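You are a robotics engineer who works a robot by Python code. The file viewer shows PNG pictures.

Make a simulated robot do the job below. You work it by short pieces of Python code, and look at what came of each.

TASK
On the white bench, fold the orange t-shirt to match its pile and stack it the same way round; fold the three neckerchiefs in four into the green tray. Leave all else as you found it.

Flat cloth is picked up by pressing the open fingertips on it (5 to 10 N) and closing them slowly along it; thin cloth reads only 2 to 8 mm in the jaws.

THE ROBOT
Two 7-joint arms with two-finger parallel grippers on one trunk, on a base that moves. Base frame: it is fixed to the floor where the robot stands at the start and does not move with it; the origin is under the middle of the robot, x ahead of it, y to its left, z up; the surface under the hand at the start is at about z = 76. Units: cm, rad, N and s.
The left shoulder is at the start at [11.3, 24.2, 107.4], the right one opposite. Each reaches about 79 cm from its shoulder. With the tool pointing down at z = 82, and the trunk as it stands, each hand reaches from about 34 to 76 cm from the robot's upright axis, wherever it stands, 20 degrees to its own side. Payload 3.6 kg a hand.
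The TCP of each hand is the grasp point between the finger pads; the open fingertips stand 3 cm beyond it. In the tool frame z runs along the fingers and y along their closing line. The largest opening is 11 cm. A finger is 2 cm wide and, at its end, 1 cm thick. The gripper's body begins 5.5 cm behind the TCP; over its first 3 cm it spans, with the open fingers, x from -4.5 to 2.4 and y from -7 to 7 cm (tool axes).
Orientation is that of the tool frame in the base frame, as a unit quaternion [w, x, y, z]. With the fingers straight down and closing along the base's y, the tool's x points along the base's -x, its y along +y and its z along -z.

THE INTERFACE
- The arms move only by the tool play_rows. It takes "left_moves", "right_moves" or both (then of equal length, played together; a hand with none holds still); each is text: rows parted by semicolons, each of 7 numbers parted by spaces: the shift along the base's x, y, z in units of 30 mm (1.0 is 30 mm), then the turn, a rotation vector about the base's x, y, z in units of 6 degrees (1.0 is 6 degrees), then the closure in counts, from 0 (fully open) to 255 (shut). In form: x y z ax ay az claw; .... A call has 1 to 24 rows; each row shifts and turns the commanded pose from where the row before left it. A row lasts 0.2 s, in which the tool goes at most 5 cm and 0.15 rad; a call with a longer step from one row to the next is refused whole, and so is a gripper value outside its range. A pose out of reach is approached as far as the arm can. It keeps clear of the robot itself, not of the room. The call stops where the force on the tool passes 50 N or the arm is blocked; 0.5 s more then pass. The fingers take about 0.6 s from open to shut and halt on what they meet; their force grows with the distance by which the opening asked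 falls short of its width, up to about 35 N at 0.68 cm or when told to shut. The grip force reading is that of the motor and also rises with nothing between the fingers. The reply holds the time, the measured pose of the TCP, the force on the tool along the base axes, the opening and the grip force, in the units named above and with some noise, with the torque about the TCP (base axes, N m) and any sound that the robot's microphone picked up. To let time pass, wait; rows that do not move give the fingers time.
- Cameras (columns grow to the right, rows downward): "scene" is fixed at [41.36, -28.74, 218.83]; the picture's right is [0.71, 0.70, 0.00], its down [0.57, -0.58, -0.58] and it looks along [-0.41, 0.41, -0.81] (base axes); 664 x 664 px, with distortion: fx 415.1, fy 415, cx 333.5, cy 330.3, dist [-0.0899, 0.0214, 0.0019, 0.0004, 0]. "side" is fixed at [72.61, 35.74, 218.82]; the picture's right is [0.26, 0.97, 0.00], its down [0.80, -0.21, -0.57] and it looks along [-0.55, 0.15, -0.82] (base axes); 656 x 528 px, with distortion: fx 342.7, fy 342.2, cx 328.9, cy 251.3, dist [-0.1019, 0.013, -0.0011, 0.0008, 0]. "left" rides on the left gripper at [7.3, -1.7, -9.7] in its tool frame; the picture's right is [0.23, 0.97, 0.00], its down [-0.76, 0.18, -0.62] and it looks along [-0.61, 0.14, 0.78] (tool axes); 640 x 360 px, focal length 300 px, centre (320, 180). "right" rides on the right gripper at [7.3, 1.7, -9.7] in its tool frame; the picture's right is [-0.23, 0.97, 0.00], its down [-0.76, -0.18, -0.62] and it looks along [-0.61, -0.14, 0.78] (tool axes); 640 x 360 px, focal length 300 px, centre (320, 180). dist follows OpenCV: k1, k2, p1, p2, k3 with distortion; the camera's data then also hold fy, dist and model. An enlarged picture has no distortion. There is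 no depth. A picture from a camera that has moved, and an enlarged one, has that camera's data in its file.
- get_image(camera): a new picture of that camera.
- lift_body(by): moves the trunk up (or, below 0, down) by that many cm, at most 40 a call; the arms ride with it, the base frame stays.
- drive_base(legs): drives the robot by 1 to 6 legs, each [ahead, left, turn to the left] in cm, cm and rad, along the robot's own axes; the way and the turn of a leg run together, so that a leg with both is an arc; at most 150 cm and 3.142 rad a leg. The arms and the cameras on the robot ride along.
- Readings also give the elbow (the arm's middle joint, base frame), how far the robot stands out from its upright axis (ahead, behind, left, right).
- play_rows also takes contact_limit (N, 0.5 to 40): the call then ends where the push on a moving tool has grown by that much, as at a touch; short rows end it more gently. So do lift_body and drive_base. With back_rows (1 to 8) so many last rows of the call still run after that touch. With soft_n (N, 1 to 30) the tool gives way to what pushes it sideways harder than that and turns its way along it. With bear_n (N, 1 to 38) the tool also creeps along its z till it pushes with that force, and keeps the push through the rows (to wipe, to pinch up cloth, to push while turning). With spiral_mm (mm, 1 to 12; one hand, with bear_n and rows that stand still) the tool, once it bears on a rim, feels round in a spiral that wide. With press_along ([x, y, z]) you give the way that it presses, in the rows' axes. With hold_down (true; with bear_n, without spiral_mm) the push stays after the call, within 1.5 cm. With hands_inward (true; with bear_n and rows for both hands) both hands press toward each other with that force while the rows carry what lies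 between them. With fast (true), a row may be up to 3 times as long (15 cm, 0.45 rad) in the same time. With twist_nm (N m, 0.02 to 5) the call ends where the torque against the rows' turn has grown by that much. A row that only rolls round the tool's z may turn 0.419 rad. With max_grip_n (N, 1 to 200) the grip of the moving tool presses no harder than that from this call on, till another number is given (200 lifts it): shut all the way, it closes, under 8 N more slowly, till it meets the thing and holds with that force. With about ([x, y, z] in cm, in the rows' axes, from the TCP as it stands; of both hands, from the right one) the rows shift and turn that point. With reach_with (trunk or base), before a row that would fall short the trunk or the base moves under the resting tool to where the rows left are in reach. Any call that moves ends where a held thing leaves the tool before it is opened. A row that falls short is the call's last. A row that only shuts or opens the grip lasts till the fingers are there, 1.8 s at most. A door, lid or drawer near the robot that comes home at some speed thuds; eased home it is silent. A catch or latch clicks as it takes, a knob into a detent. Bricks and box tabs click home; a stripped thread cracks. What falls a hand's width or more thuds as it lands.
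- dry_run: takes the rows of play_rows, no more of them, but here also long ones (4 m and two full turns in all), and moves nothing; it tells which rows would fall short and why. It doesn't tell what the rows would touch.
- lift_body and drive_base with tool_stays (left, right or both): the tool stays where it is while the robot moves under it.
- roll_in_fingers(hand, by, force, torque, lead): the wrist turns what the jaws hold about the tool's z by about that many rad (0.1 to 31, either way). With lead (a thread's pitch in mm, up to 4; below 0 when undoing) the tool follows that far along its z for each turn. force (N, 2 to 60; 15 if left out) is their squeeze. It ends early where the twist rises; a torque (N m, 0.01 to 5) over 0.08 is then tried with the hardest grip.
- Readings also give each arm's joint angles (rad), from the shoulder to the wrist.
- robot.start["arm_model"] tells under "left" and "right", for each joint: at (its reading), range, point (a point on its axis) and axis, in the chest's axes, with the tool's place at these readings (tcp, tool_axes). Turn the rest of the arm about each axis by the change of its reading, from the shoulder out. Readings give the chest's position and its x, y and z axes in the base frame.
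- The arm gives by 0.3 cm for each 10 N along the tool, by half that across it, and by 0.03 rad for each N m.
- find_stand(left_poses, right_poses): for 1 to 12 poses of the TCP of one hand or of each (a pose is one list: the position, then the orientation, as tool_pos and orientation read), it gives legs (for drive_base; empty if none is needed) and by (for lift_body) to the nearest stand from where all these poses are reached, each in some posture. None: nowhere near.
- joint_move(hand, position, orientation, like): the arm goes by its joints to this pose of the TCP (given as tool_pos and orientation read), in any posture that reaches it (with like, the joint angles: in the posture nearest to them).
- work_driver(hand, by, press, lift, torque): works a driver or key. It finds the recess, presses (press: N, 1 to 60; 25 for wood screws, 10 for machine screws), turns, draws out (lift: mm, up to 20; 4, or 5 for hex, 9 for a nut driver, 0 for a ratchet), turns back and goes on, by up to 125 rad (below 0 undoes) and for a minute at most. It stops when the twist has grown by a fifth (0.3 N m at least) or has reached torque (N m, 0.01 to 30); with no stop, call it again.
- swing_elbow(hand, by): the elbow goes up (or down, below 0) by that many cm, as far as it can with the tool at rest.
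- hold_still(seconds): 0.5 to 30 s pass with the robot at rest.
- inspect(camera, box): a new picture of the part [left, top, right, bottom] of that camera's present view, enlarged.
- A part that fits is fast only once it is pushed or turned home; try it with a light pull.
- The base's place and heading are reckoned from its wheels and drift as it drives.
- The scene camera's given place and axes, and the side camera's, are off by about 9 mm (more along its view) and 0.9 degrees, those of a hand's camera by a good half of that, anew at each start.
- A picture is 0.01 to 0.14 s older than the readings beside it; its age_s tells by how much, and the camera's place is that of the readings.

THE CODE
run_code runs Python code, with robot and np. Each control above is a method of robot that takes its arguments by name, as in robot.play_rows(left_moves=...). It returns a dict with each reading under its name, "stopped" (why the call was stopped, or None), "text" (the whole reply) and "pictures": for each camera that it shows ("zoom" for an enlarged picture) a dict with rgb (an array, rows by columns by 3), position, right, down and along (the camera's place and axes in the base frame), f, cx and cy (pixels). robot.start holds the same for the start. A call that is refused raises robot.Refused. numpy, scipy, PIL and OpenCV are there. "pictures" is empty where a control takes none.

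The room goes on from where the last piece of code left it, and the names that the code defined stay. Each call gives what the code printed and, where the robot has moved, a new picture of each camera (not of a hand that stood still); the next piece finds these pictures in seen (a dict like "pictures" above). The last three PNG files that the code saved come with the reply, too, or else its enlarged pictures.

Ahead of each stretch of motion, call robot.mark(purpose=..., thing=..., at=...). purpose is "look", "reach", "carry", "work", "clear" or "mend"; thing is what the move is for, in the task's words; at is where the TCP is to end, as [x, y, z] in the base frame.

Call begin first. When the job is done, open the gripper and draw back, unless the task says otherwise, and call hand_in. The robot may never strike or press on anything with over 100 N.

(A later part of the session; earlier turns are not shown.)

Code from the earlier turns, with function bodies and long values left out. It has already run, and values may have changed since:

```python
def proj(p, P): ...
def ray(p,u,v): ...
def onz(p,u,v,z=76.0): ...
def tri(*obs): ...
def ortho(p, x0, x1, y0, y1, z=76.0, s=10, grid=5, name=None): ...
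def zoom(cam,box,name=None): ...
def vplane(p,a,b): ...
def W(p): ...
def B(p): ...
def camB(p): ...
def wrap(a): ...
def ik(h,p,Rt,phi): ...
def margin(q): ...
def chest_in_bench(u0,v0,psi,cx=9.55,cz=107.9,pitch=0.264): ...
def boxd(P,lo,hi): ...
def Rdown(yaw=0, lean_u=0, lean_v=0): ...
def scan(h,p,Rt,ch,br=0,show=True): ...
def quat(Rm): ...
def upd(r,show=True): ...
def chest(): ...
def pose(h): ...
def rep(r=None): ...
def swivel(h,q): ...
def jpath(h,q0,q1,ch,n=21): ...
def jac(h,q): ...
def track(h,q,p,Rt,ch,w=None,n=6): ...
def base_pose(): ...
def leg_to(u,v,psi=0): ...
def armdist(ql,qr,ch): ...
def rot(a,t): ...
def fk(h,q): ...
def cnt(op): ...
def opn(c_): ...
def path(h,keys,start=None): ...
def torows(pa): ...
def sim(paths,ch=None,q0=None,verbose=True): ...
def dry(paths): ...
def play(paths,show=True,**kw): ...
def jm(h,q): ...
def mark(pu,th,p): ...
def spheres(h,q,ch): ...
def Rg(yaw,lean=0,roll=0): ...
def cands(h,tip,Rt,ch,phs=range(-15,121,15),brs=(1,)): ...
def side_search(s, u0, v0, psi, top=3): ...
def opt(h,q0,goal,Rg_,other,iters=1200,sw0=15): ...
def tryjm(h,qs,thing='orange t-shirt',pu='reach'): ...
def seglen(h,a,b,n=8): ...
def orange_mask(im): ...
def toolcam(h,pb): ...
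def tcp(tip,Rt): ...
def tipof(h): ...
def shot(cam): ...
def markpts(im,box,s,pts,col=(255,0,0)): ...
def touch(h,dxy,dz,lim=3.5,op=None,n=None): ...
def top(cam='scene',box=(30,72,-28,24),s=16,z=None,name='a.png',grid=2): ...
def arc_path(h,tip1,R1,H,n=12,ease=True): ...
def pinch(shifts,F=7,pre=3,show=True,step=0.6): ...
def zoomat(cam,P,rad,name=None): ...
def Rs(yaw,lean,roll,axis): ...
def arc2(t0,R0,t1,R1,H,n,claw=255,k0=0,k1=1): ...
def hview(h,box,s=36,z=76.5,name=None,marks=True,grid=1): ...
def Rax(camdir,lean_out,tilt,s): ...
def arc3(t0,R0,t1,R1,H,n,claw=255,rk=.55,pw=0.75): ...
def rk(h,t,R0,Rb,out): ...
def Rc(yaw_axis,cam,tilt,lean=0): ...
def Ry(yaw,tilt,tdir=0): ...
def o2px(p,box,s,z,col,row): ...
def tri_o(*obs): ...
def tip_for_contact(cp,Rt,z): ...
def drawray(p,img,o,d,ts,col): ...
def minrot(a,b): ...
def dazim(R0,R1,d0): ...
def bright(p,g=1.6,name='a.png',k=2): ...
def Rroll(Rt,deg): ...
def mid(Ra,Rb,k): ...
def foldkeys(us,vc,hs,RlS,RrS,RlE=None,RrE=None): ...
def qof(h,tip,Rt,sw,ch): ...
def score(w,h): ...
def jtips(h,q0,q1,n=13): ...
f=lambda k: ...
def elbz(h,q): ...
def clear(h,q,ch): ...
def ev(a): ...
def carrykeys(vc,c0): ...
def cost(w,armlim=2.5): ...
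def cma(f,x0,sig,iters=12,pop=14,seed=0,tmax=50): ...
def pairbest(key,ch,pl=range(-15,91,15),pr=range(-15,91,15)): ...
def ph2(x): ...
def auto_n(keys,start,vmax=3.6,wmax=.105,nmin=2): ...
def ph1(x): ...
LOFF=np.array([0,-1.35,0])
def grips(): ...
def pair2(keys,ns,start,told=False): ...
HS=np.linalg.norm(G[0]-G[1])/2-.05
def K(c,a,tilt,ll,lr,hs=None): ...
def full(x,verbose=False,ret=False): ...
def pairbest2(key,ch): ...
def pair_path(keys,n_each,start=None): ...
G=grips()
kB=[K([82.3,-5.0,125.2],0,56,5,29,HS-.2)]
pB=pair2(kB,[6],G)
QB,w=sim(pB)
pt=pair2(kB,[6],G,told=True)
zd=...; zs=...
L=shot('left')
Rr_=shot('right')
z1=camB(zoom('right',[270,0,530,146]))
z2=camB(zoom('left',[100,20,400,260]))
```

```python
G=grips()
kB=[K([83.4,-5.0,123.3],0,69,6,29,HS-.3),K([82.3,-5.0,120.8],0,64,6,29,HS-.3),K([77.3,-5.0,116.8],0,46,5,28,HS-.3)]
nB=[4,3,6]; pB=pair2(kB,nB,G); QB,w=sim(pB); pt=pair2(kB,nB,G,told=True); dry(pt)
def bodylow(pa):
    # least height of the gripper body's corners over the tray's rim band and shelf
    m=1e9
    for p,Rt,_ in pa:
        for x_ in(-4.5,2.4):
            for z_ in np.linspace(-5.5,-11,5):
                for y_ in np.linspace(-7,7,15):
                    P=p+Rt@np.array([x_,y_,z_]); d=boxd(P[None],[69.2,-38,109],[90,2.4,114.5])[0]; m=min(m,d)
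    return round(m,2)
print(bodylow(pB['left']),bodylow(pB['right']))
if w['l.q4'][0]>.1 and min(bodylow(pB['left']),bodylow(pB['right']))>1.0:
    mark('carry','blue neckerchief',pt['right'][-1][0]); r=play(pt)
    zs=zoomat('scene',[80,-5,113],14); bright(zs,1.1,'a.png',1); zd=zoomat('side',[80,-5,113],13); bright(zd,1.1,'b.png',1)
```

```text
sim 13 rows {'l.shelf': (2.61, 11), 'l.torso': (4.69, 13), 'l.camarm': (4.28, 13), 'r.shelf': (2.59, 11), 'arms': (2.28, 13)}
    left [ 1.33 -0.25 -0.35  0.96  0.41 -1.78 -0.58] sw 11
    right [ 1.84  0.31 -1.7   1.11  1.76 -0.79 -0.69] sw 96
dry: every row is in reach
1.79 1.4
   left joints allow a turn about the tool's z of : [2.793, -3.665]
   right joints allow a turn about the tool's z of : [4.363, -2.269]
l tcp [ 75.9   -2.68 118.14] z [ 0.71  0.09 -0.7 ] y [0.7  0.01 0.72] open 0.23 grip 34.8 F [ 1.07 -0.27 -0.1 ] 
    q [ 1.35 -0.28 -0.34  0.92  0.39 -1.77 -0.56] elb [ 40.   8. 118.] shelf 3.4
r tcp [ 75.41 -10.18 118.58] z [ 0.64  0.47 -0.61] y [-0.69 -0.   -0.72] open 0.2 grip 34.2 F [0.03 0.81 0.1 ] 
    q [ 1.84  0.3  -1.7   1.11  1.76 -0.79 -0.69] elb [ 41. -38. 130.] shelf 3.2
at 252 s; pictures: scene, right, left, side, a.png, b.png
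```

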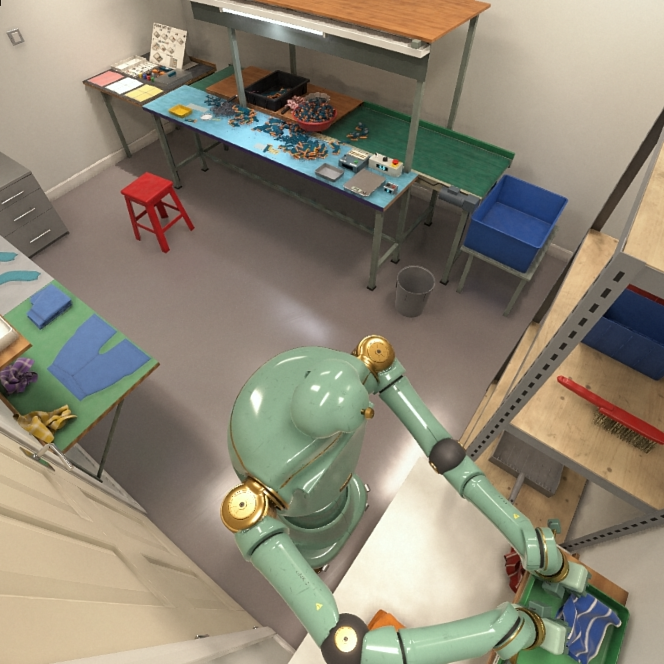

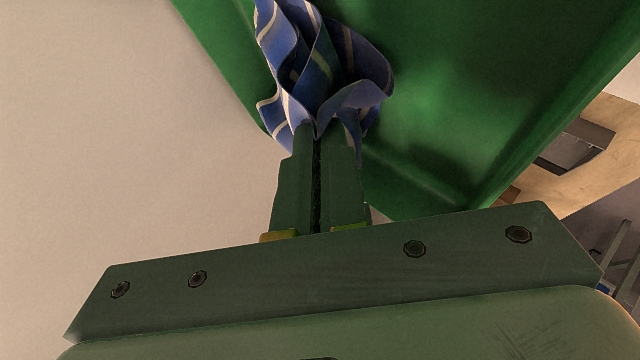

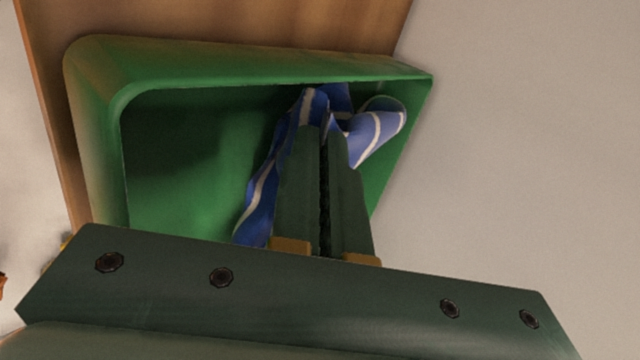

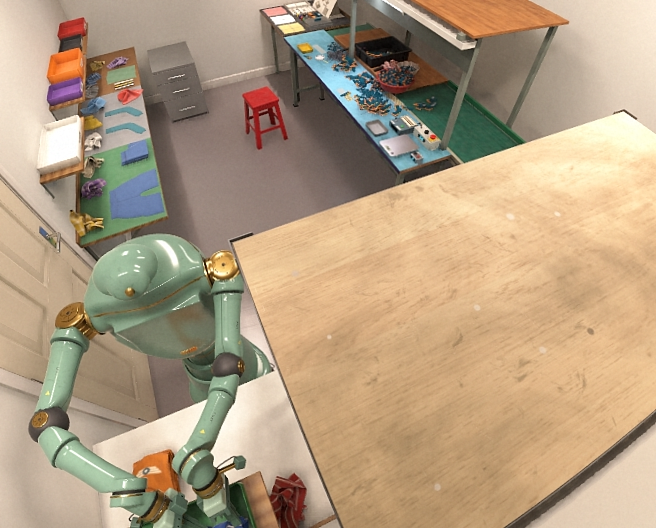

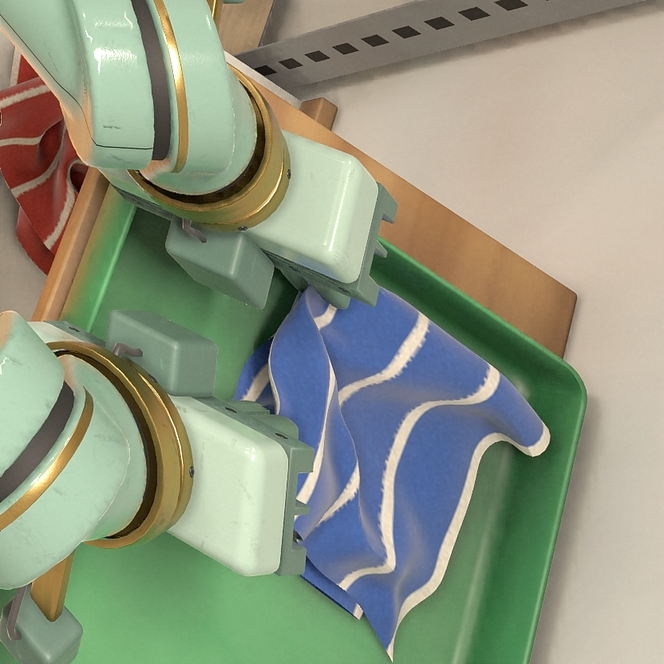

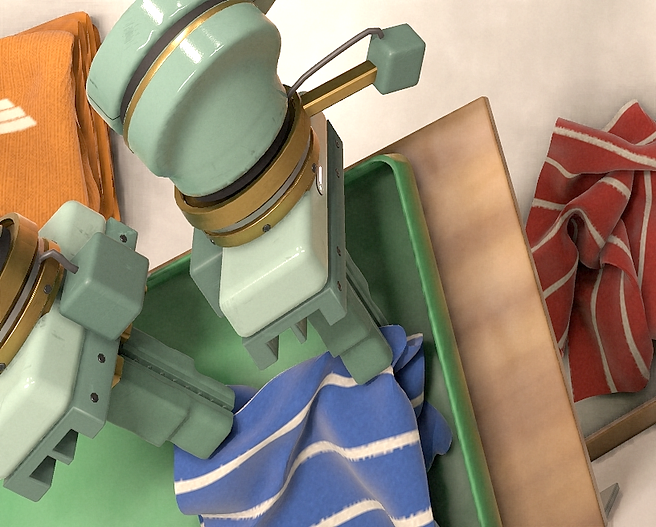

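```python
z1=camB(zoom('right',[190,0,470,170])); bright(z1,2.4,'a.png'); z2=camB(zoom('left',[160,50,460,260])); bright(z2,2.4,'b.png')
for p_ in[z1]:
    for P in([74,-11,110.1],[77,-11,110.1],[80,-11,110.1],[83,-11,110.1],[77,-5,110.1]): print(P,(proj(p_,np.array(P))*2).round())
```

```text
[74, -11, 110.1] [1239.  126.]
[77, -11, 110.1] [975.  32.]
[80, -11, 110.1] [753. -47.]
[83, -11, 110.1] [ 563. -114.]
[77, -5, 110.1] [947. 391.]
at 252 s; pictures: a.png, b.png
```

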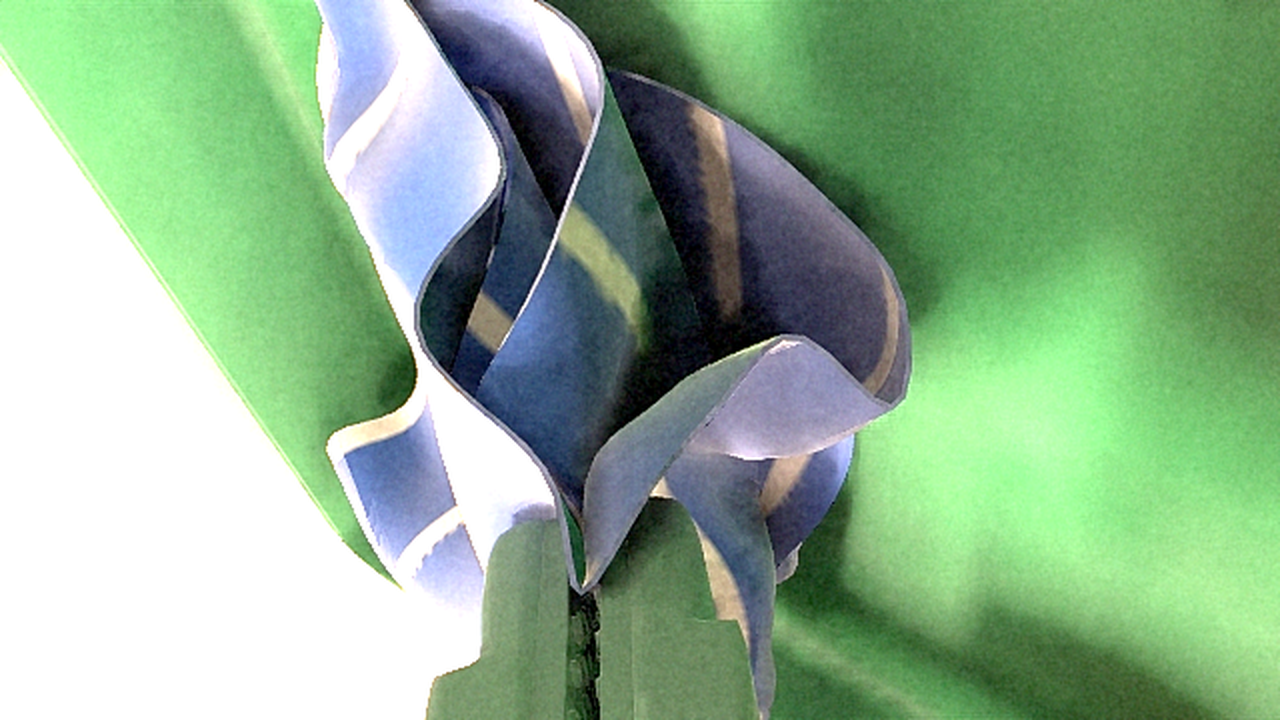

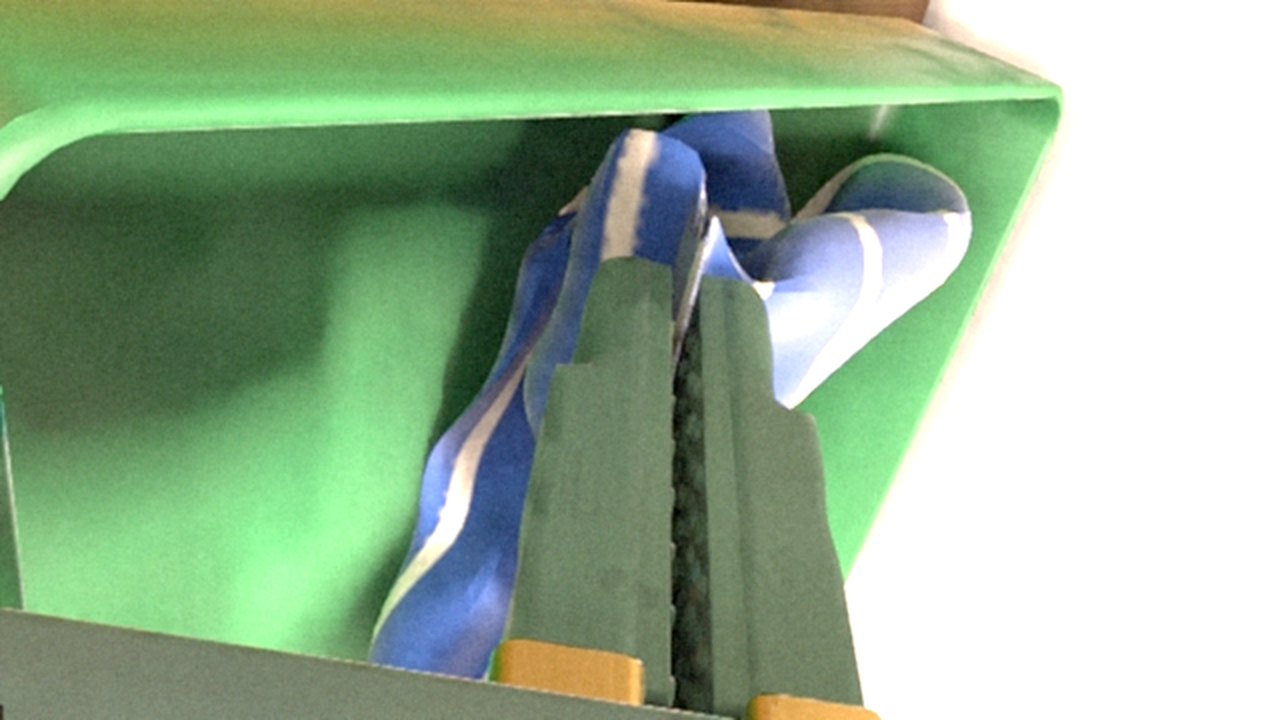

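```python
G=grips()
kB=[K([74.3,-5.0,114.6],0,36,4,27,HS-.25),K([73.1,-5.0,112.7],0,28,3,26,HS-.2)]
nB=[4,3]; pB=pair2(kB,nB,G); QB,w=sim(pB); pt=pair2(kB,nB,G,told=True); print(bodylow(pB['left']),bodylow(pB['right']))
if min(bodylow(pB['left']),bodylow(pB['right']))>1.0:
    mark('carry','blue neckerchief',pt['right'][-1][0]); r=play(pt,contact_limit=4)
    zs=zoomat('scene',[79,-5,111],13); bright(zs,1.1,'a.png',1); zd=zoomat('side',[78,-5,111],13); bright(zd,1.1,'b.png',1)
```

```text
sim 7 rows {'l.shelf': (3.4, 7), 'l.torso': (3.81, 6), 'l.camarm': (3.87, 7), 'l.jl': (0.08, 7), 'r.shelf': (3.34, 1), 'arms': (2.24, 1)}
    left [ 1.33 -0.32 -0.15  0.9   0.54 -2.11 -0.54] sw -1
    right [ 1.83  0.28 -1.7   1.06  2.06 -1.08 -0.63] sw 96
2.84 2.11
STOPPED: stopped in row 7 (left hand): the force on the tool changed by as much as was asked; the commanded pose now lies on the row's line, as far along as the tool got
   left joints allow a turn about the tool's z of : [2.793, -3.491]
   right joints allow a turn about the tool's z of : [4.014, -2.443]
   stopped in row 7 (left hand) : the force on the tool changed by as much as was asked; the commanded pose now lies on the row's line, as far along as the tool got
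l tcp [ 72.54  -2.72 115.24] z [ 0.52  0.06 -0.85] y [ 0.85 -0.    0.52] open 0.23 grip 35.4 F [ 0.92 -0.55  1.8 ] 
    q [ 1.35 -0.27 -0.33  0.92  0.66 -2.06 -0.46] elb [ 40.   8. 118.] camarm 3.6
r tcp [ 72.09 -10.23 115.89] z [ 0.46  0.45 -0.76] y [-0.85 -0.   -0.52] open 0.2 grip 35.1 F [ 0.04  0.9  -0.2 ] 
    q [ 1.83  0.3  -1.68  1.1   1.99 -1.04 -0.62] elb [ 41. -37. 130.] shelf 3.8
at 255 s; pictures: scene, right, left, side, a.png, b.png
```

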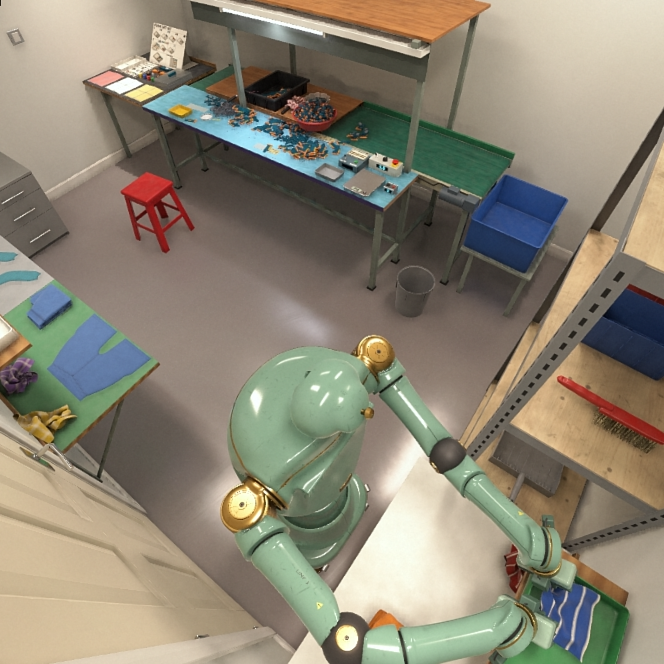

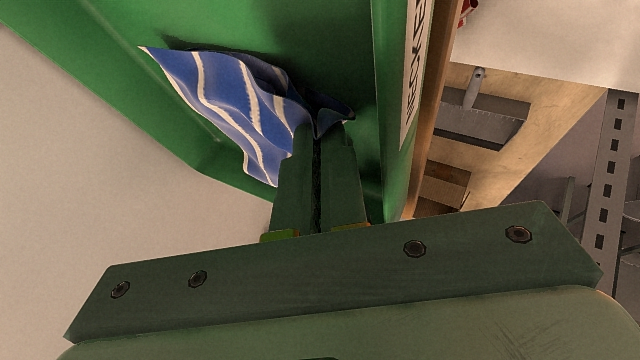

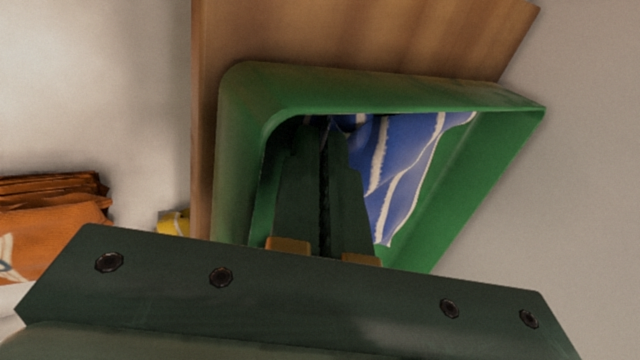

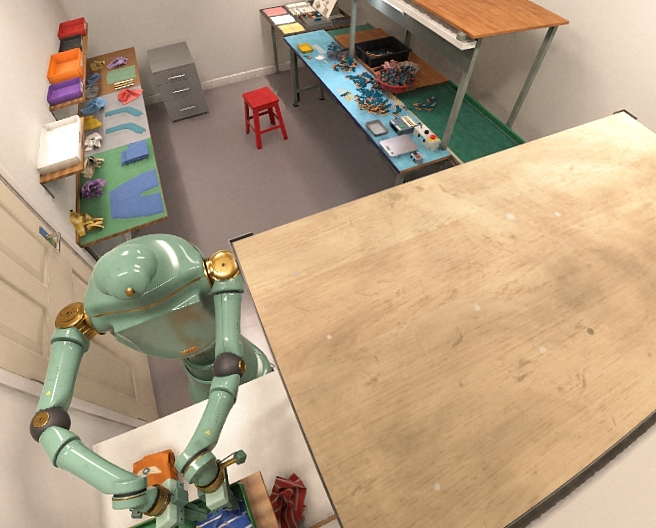

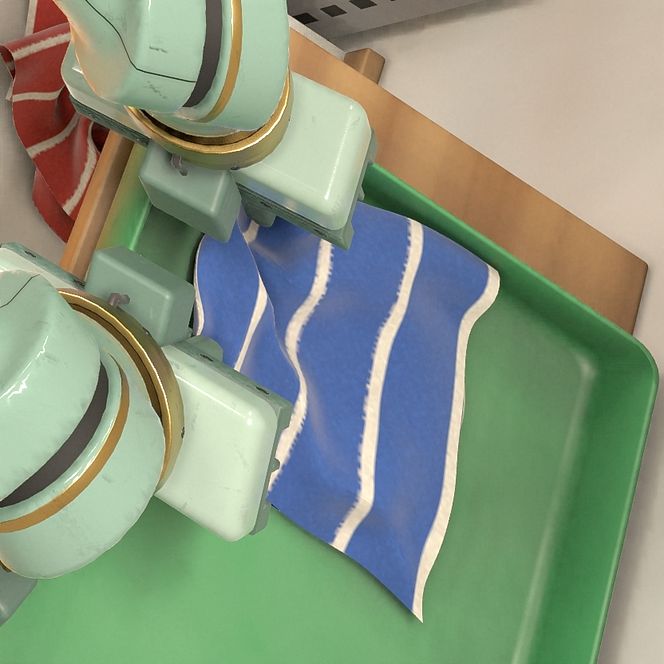

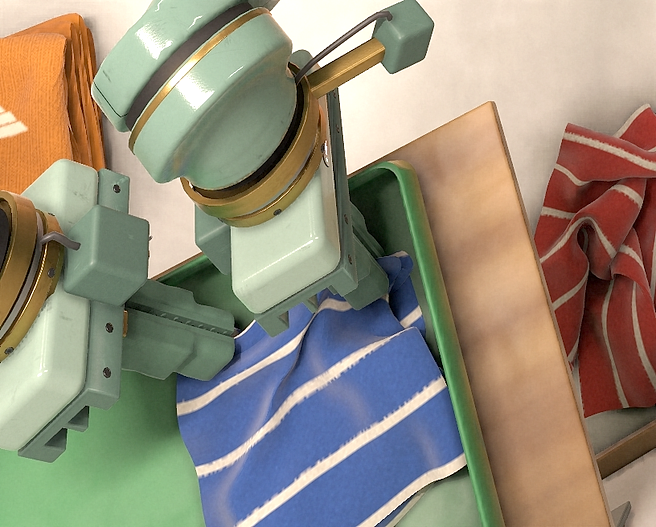

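```python
pl_,Rl=pose('left'); pr_,Rr=pose('right')
pl=path('left',[(2,pl_+[.2,0,.7],None,1.9),(1,None,None,None),(3,pl_+[-1.2,0,4.2],None,None),(4,pl_+[-7,1.5,8.5],Rc(0,1,48,-3),None)])
pr=path('right',[(2,pr_+[.2,0,.3],None,1.9),(1,None,None,None),(3,pr_+[-1.0,-1.2,3.6],None,None),(4,pr_+[-7,-9,8],Rc(0,-1,48,24),None)])
Q,w=sim({'left':pl,'right':pr}); print(bodylow(pl),bodylow(pr))
mark('clear','blue neckerchief',pr[-1][0]); r=play({'left':pl,'right':pr})
zs=zoomat('scene',[78,-5,111],12); bright(zs,1.1,'a.png',1); zd=zoomat('side',[77,-5,111],12); bright(zd,1.1,'b.png',1)
```

```text
sim 10 rows {'l.shelf': (4.04, 1), 'l.torso': (3.33, 10), 'l.camarm': (3.39, 7), 'l.jl': (0.1, 6), 'r.wall': (0.44, 10), 'r.shelf': (3.83, 1), 'arms': (0.86, 2)}
    left [ 1.14 -0.29 -0.27  1.6   0.71 -2.37 -0.41] sw 1
    right [ 2.06  0.73 -1.75  1.75  1.61 -0.94 -0.31] sw 98
4.11 3.53
   left joints allow a turn about the tool's z of : [3.142, -3.491]
   right joints allow a turn about the tool's z of : [3.316, -2.618]
l tcp [ 65.5   -1.19 123.71] z [ 0.73 -0.05 -0.68] y [ 0.68 -0.    0.73] open 1.89 grip 0.0 F [ 0.69 -0.11 -0.3 ] 
    q [ 1.17 -0.22 -0.34  1.6   0.86 -2.42 -0.28] elb [ 39.  10. 113.] camarm 3.1
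r tcp [ 65.05 -19.29 123.91] z [ 0.67  0.4  -0.62] y [-0.68  0.01 -0.73] open 1.94 grip 0.0 F [0.24 0.87 0.2 ] 
    q [ 2.06  0.73 -1.75  1.75  1.63 -0.96 -0.3 ] elb [ 34. -50. 134.] wall 0.5
at 258 s; pictures: scene, right, left, side, a.png, b.png
```

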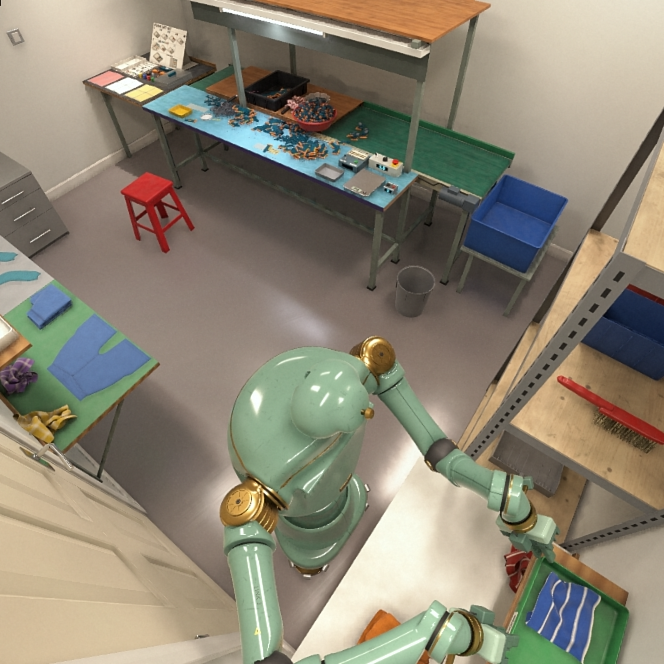

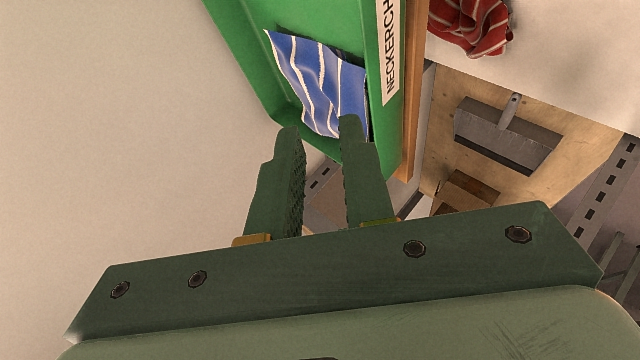

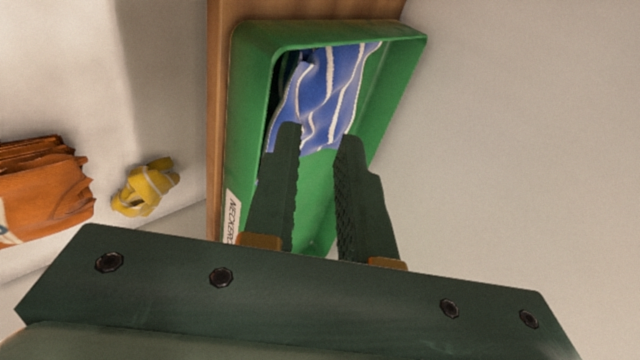

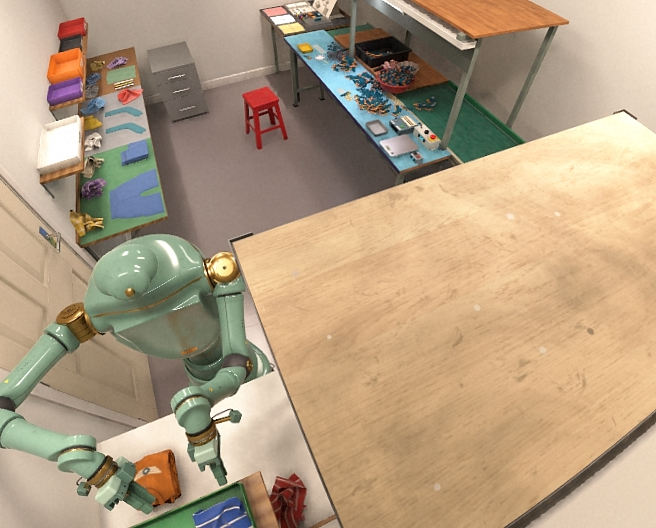

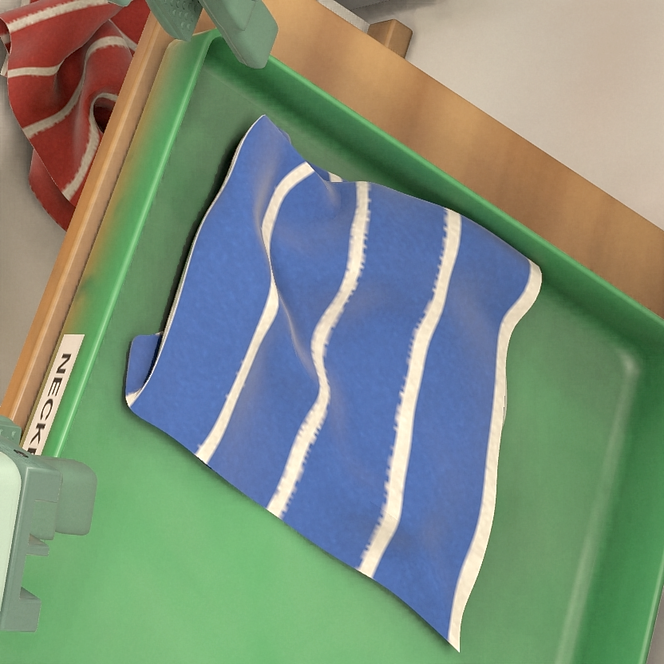

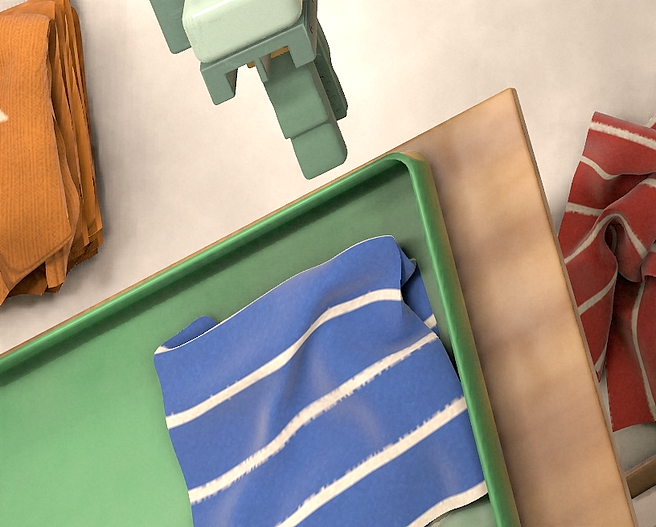

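```python
z1=camB(zoom('right',[240,10,420,150])); bright(z1,1.5,'a.png')
z2=camB(zoom('left',[220,20,420,200])); bright(z2,1.5,'b.png')
zd=zoomat('side',[78,9,79],11); bright(zd,1.1,'c.png',2)
```

```text
at 258 s; pictures: a.png, b.png, c.png
```

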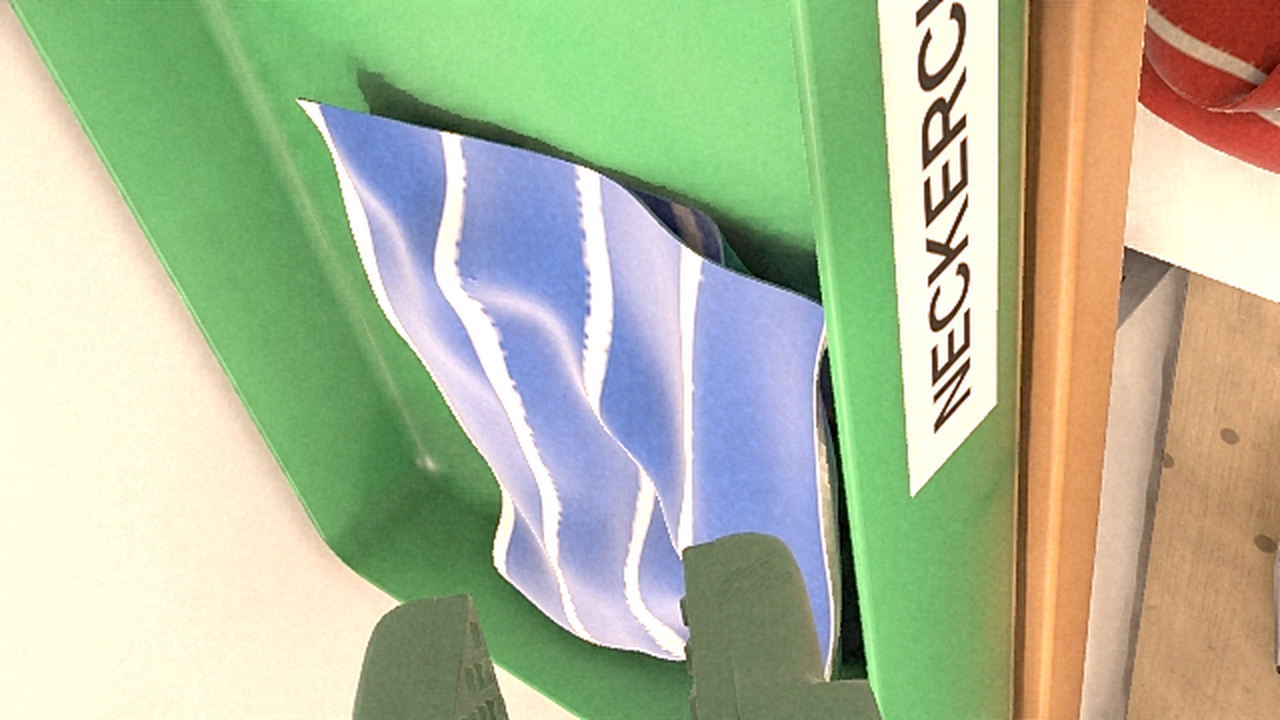

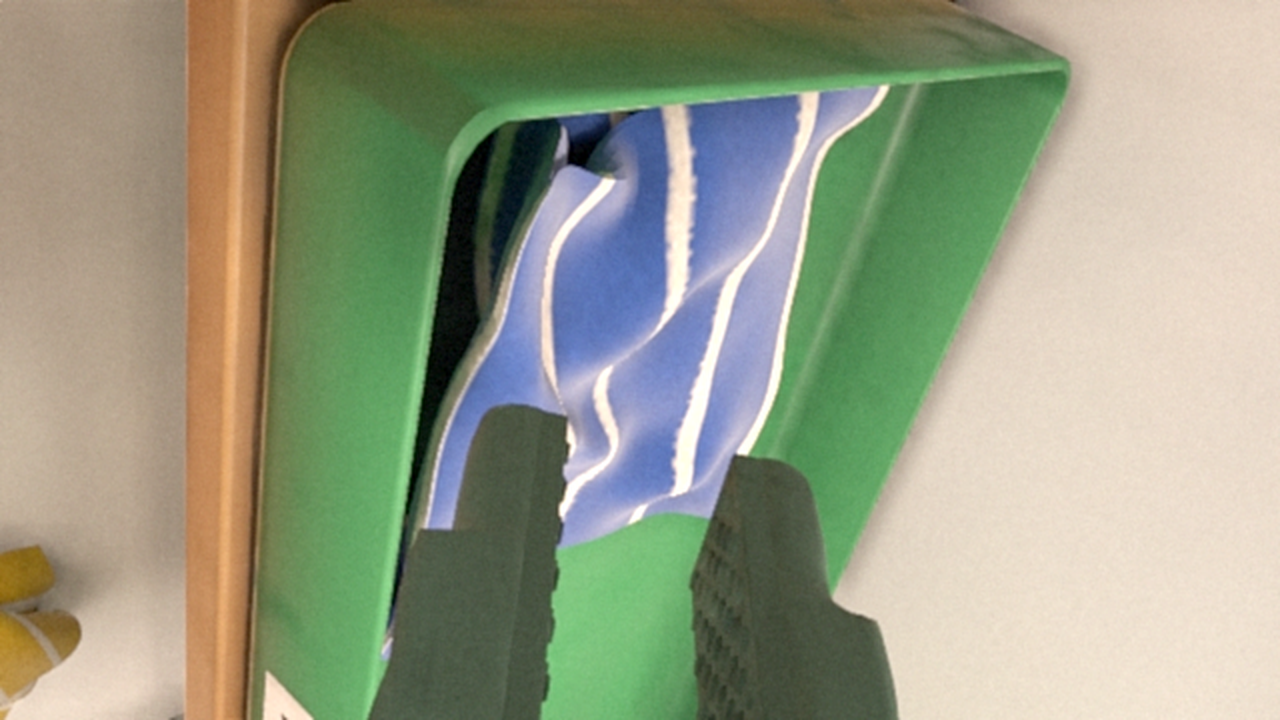

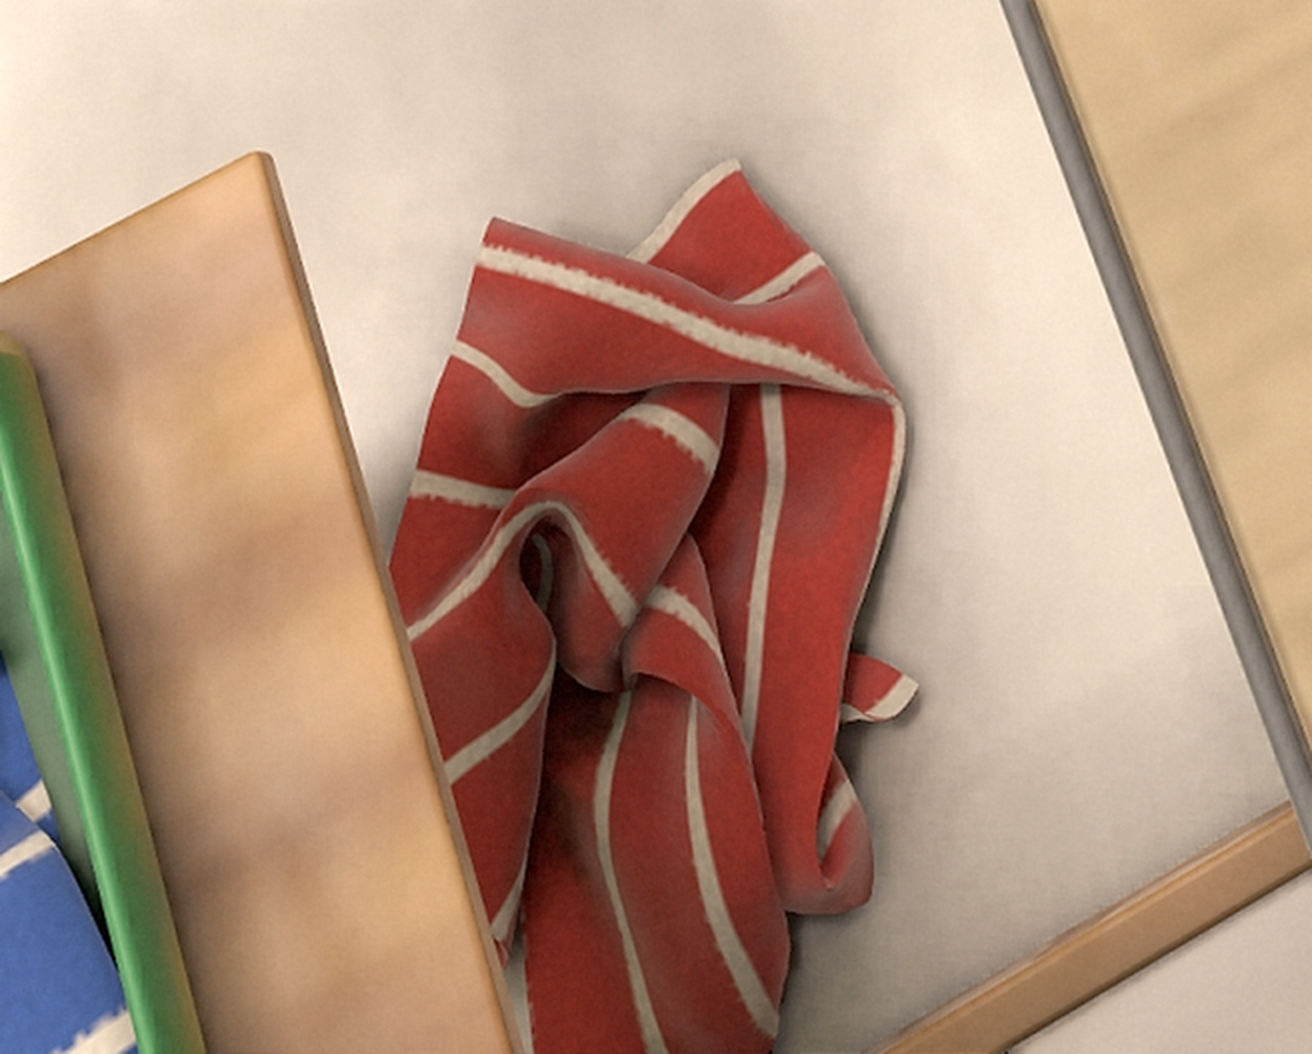

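```python
zs=zoomat('scene',[78,-5,111],12); zd=zoomat('side',[77,-5,111],12)
print('front-left',tri((zs,264,116),(zd,391,237)),'\nfront-right',tri((zs,126,403),(zd,155,351)))
print('s3 right',tri((zs,200,457),(zd,168,422)),'\ns2 right',tri((zs,273,511),(zd,190,497)),'\ns2 left',tri((zs,363,184),(zd,434,336)),'\ns3 left',tri((zs,308,166),(zd,400,295)))
print('far right',tri((zs,459,652),(z1,298/2,99/2)),'s2 right',tri((zs,273,511),(z1,585/2,168/2)),'far-left',tri((zs,538,270),(z1,497/2,565/2)))
zz=zoomat('scene',[82,-5,111],7); bright(zz,1.3,'a.png',2)
```

```text
front-left (array([ 72.59,   0.08, 113.5 ]), [0.06, 0.06]) 
front-right (array([ 72.02, -12.64, 111.42]), [0.02, 0.02])
s3 right (array([ 75.09, -12.59, 111.35]), [0.0, 0.0]) 
s2 right (array([ 78.37, -12.4 , 110.5 ]), [0.01, 0.01]) 
s2 left (array([ 77.41,   0.64, 111.81]), [0.09, 0.09]) 
s3 left (array([ 75.06,  -0.34, 112.52]), [0.05, 0.05])
far right (array([ 83.88, -12.89, 113.85]), [0.39, 0.39]) s2 right (array([ 77.35, -12.78, 112.78]), [0.16, 0.16]) far-left (array([ 83.43,   1.02, 113.97]), [0.02, 0.02])
at 258 s; pictures: a.png
```

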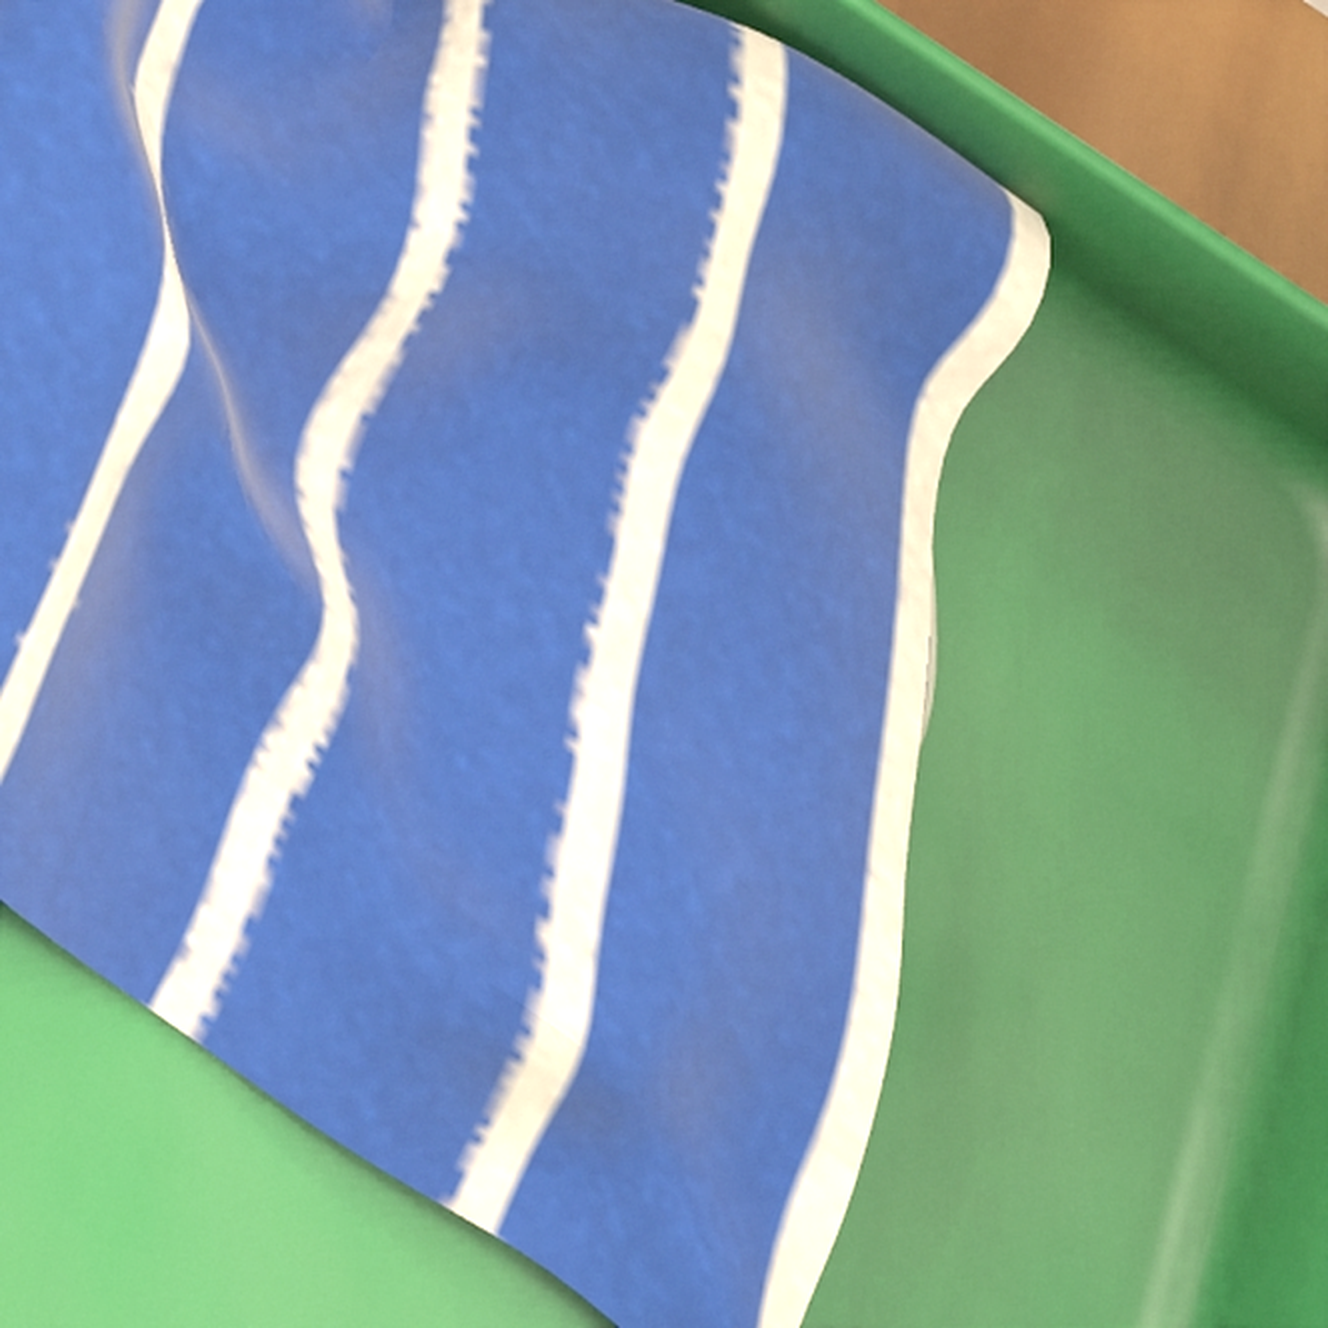

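```python
L=shot('left'); Rr_=shot('right'); L['position']=L['position']-LOFF
za=camB(zoom('right',[160,0,460,200])); bright(za,1.4,'a.png'); zb=camB(zoom('left',[190,0,450,170])); zb['position']=zb['position']-LOFF; bright(zb,1.4,'b.png')
for nm,P in dict(rimFL=[69.8,1.8,114.4],rimBL=[89.3,1.8,114.4],shelf=[68.7,7.15,109.8],floorBL=[89,1.2,110.1],foldL=[72.6,.1,113.5]).items(): print(nm,(proj(za,np.array(P))*2).round(),(proj(zb,np.array(P))*2).round())
```

```text
rimFL [906. 638.] [401. 163.]
rimBL [508. 388.] [1046.  113.]
shelf [1011.  629.] [ 138. -431.]
floorBL [581. 310.] [889.  76.]
foldL [850. 549.] [490. 237.]
at 258 s; pictures: a.png, b.png
```

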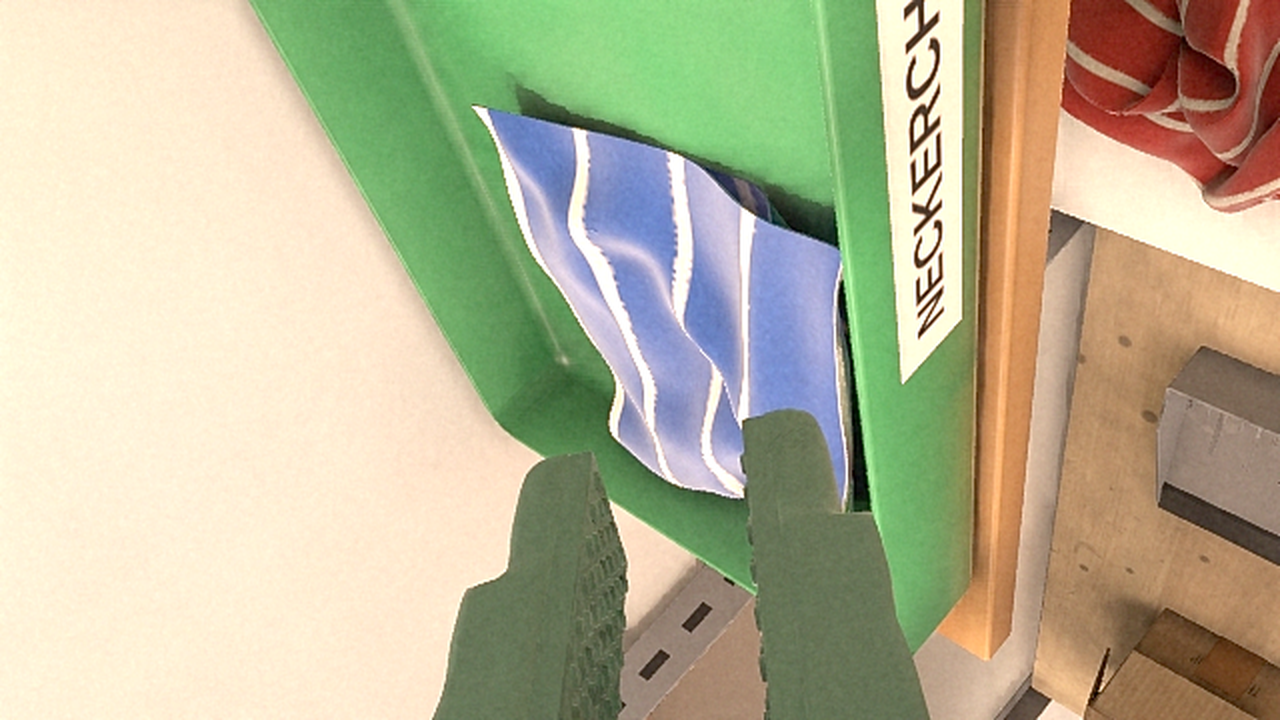

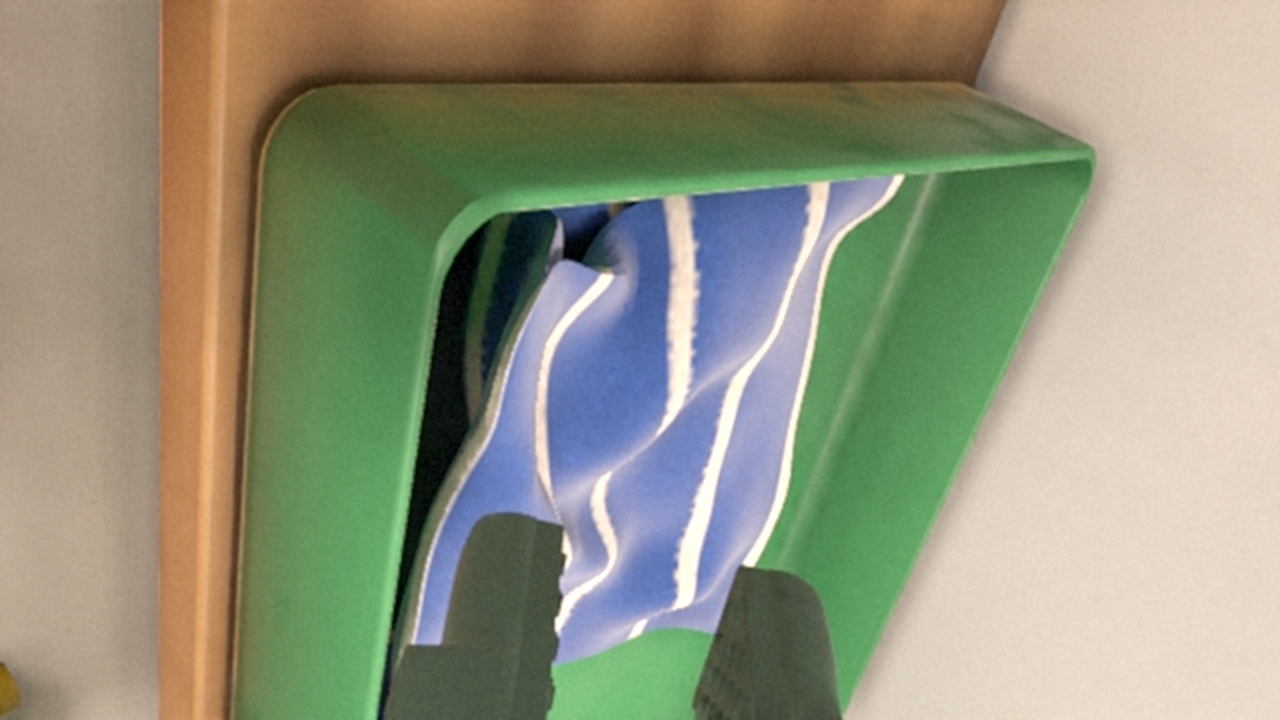

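```python
zs=zoomat('scene',[78,-5,111],12)
print('rim BL',tri((za,497/2,422/2),(zb,1092/2,155/2)))
print('rim FL',tri((zb,462/2,212/2),(zs,213,31)),tri((zb,462/2,212/2),(zd,403,155)))
print('floor BL',tri((za,565/2,362/2),(zs,628,360)))
print('shelf corner',tri((za,985/2,658/2),(zd,511,89)))
print('fold left',tri((zb,565/2,262/2),(zs,264,116)),tri((zb,565/2,262/2),(zd,391,237)))
print('s2 kink',tri((za,683/2,320/2),(zs,322,375)),'s2 right',tri((za,672/2,153/2),(zb,637/2,637/2)),'s1 right',tri((za,580/2,128/2),(zs,366,572)))
```

```text
rim BL (array([ 88.34,   1.58, 116.1 ]), [0.18, 0.18])
rim FL (array([ 69.48,   1.46, 115.61]), [0.4, 0.4]) (array([ 69.55,   1.97, 116.01]), [0.18, 0.18])
floor BL (array([ 87.52,   0.64, 112.65]), [0.31, 0.31])
shelf corner (array([ 68.8 ,   7.37, 111.25]), [0.02, 0.02])
fold left (array([ 72.62,  -0.02, 114.72]), [0.47, 0.47]) (array([ 72.61,   0.47, 115.23]), [0.04, 0.04])
s2 kink (array([ 77.48,  -7.65, 113.62]), [0.11, 0.11]) s2 right (array([ 79.4 , -11.23, 112.53]), [1.13, 1.13]) s1 right (array([ 80.78, -12.46, 112.87]), [0.27, 0.27])
at 258 s; pictures: 472_zoom.png
```

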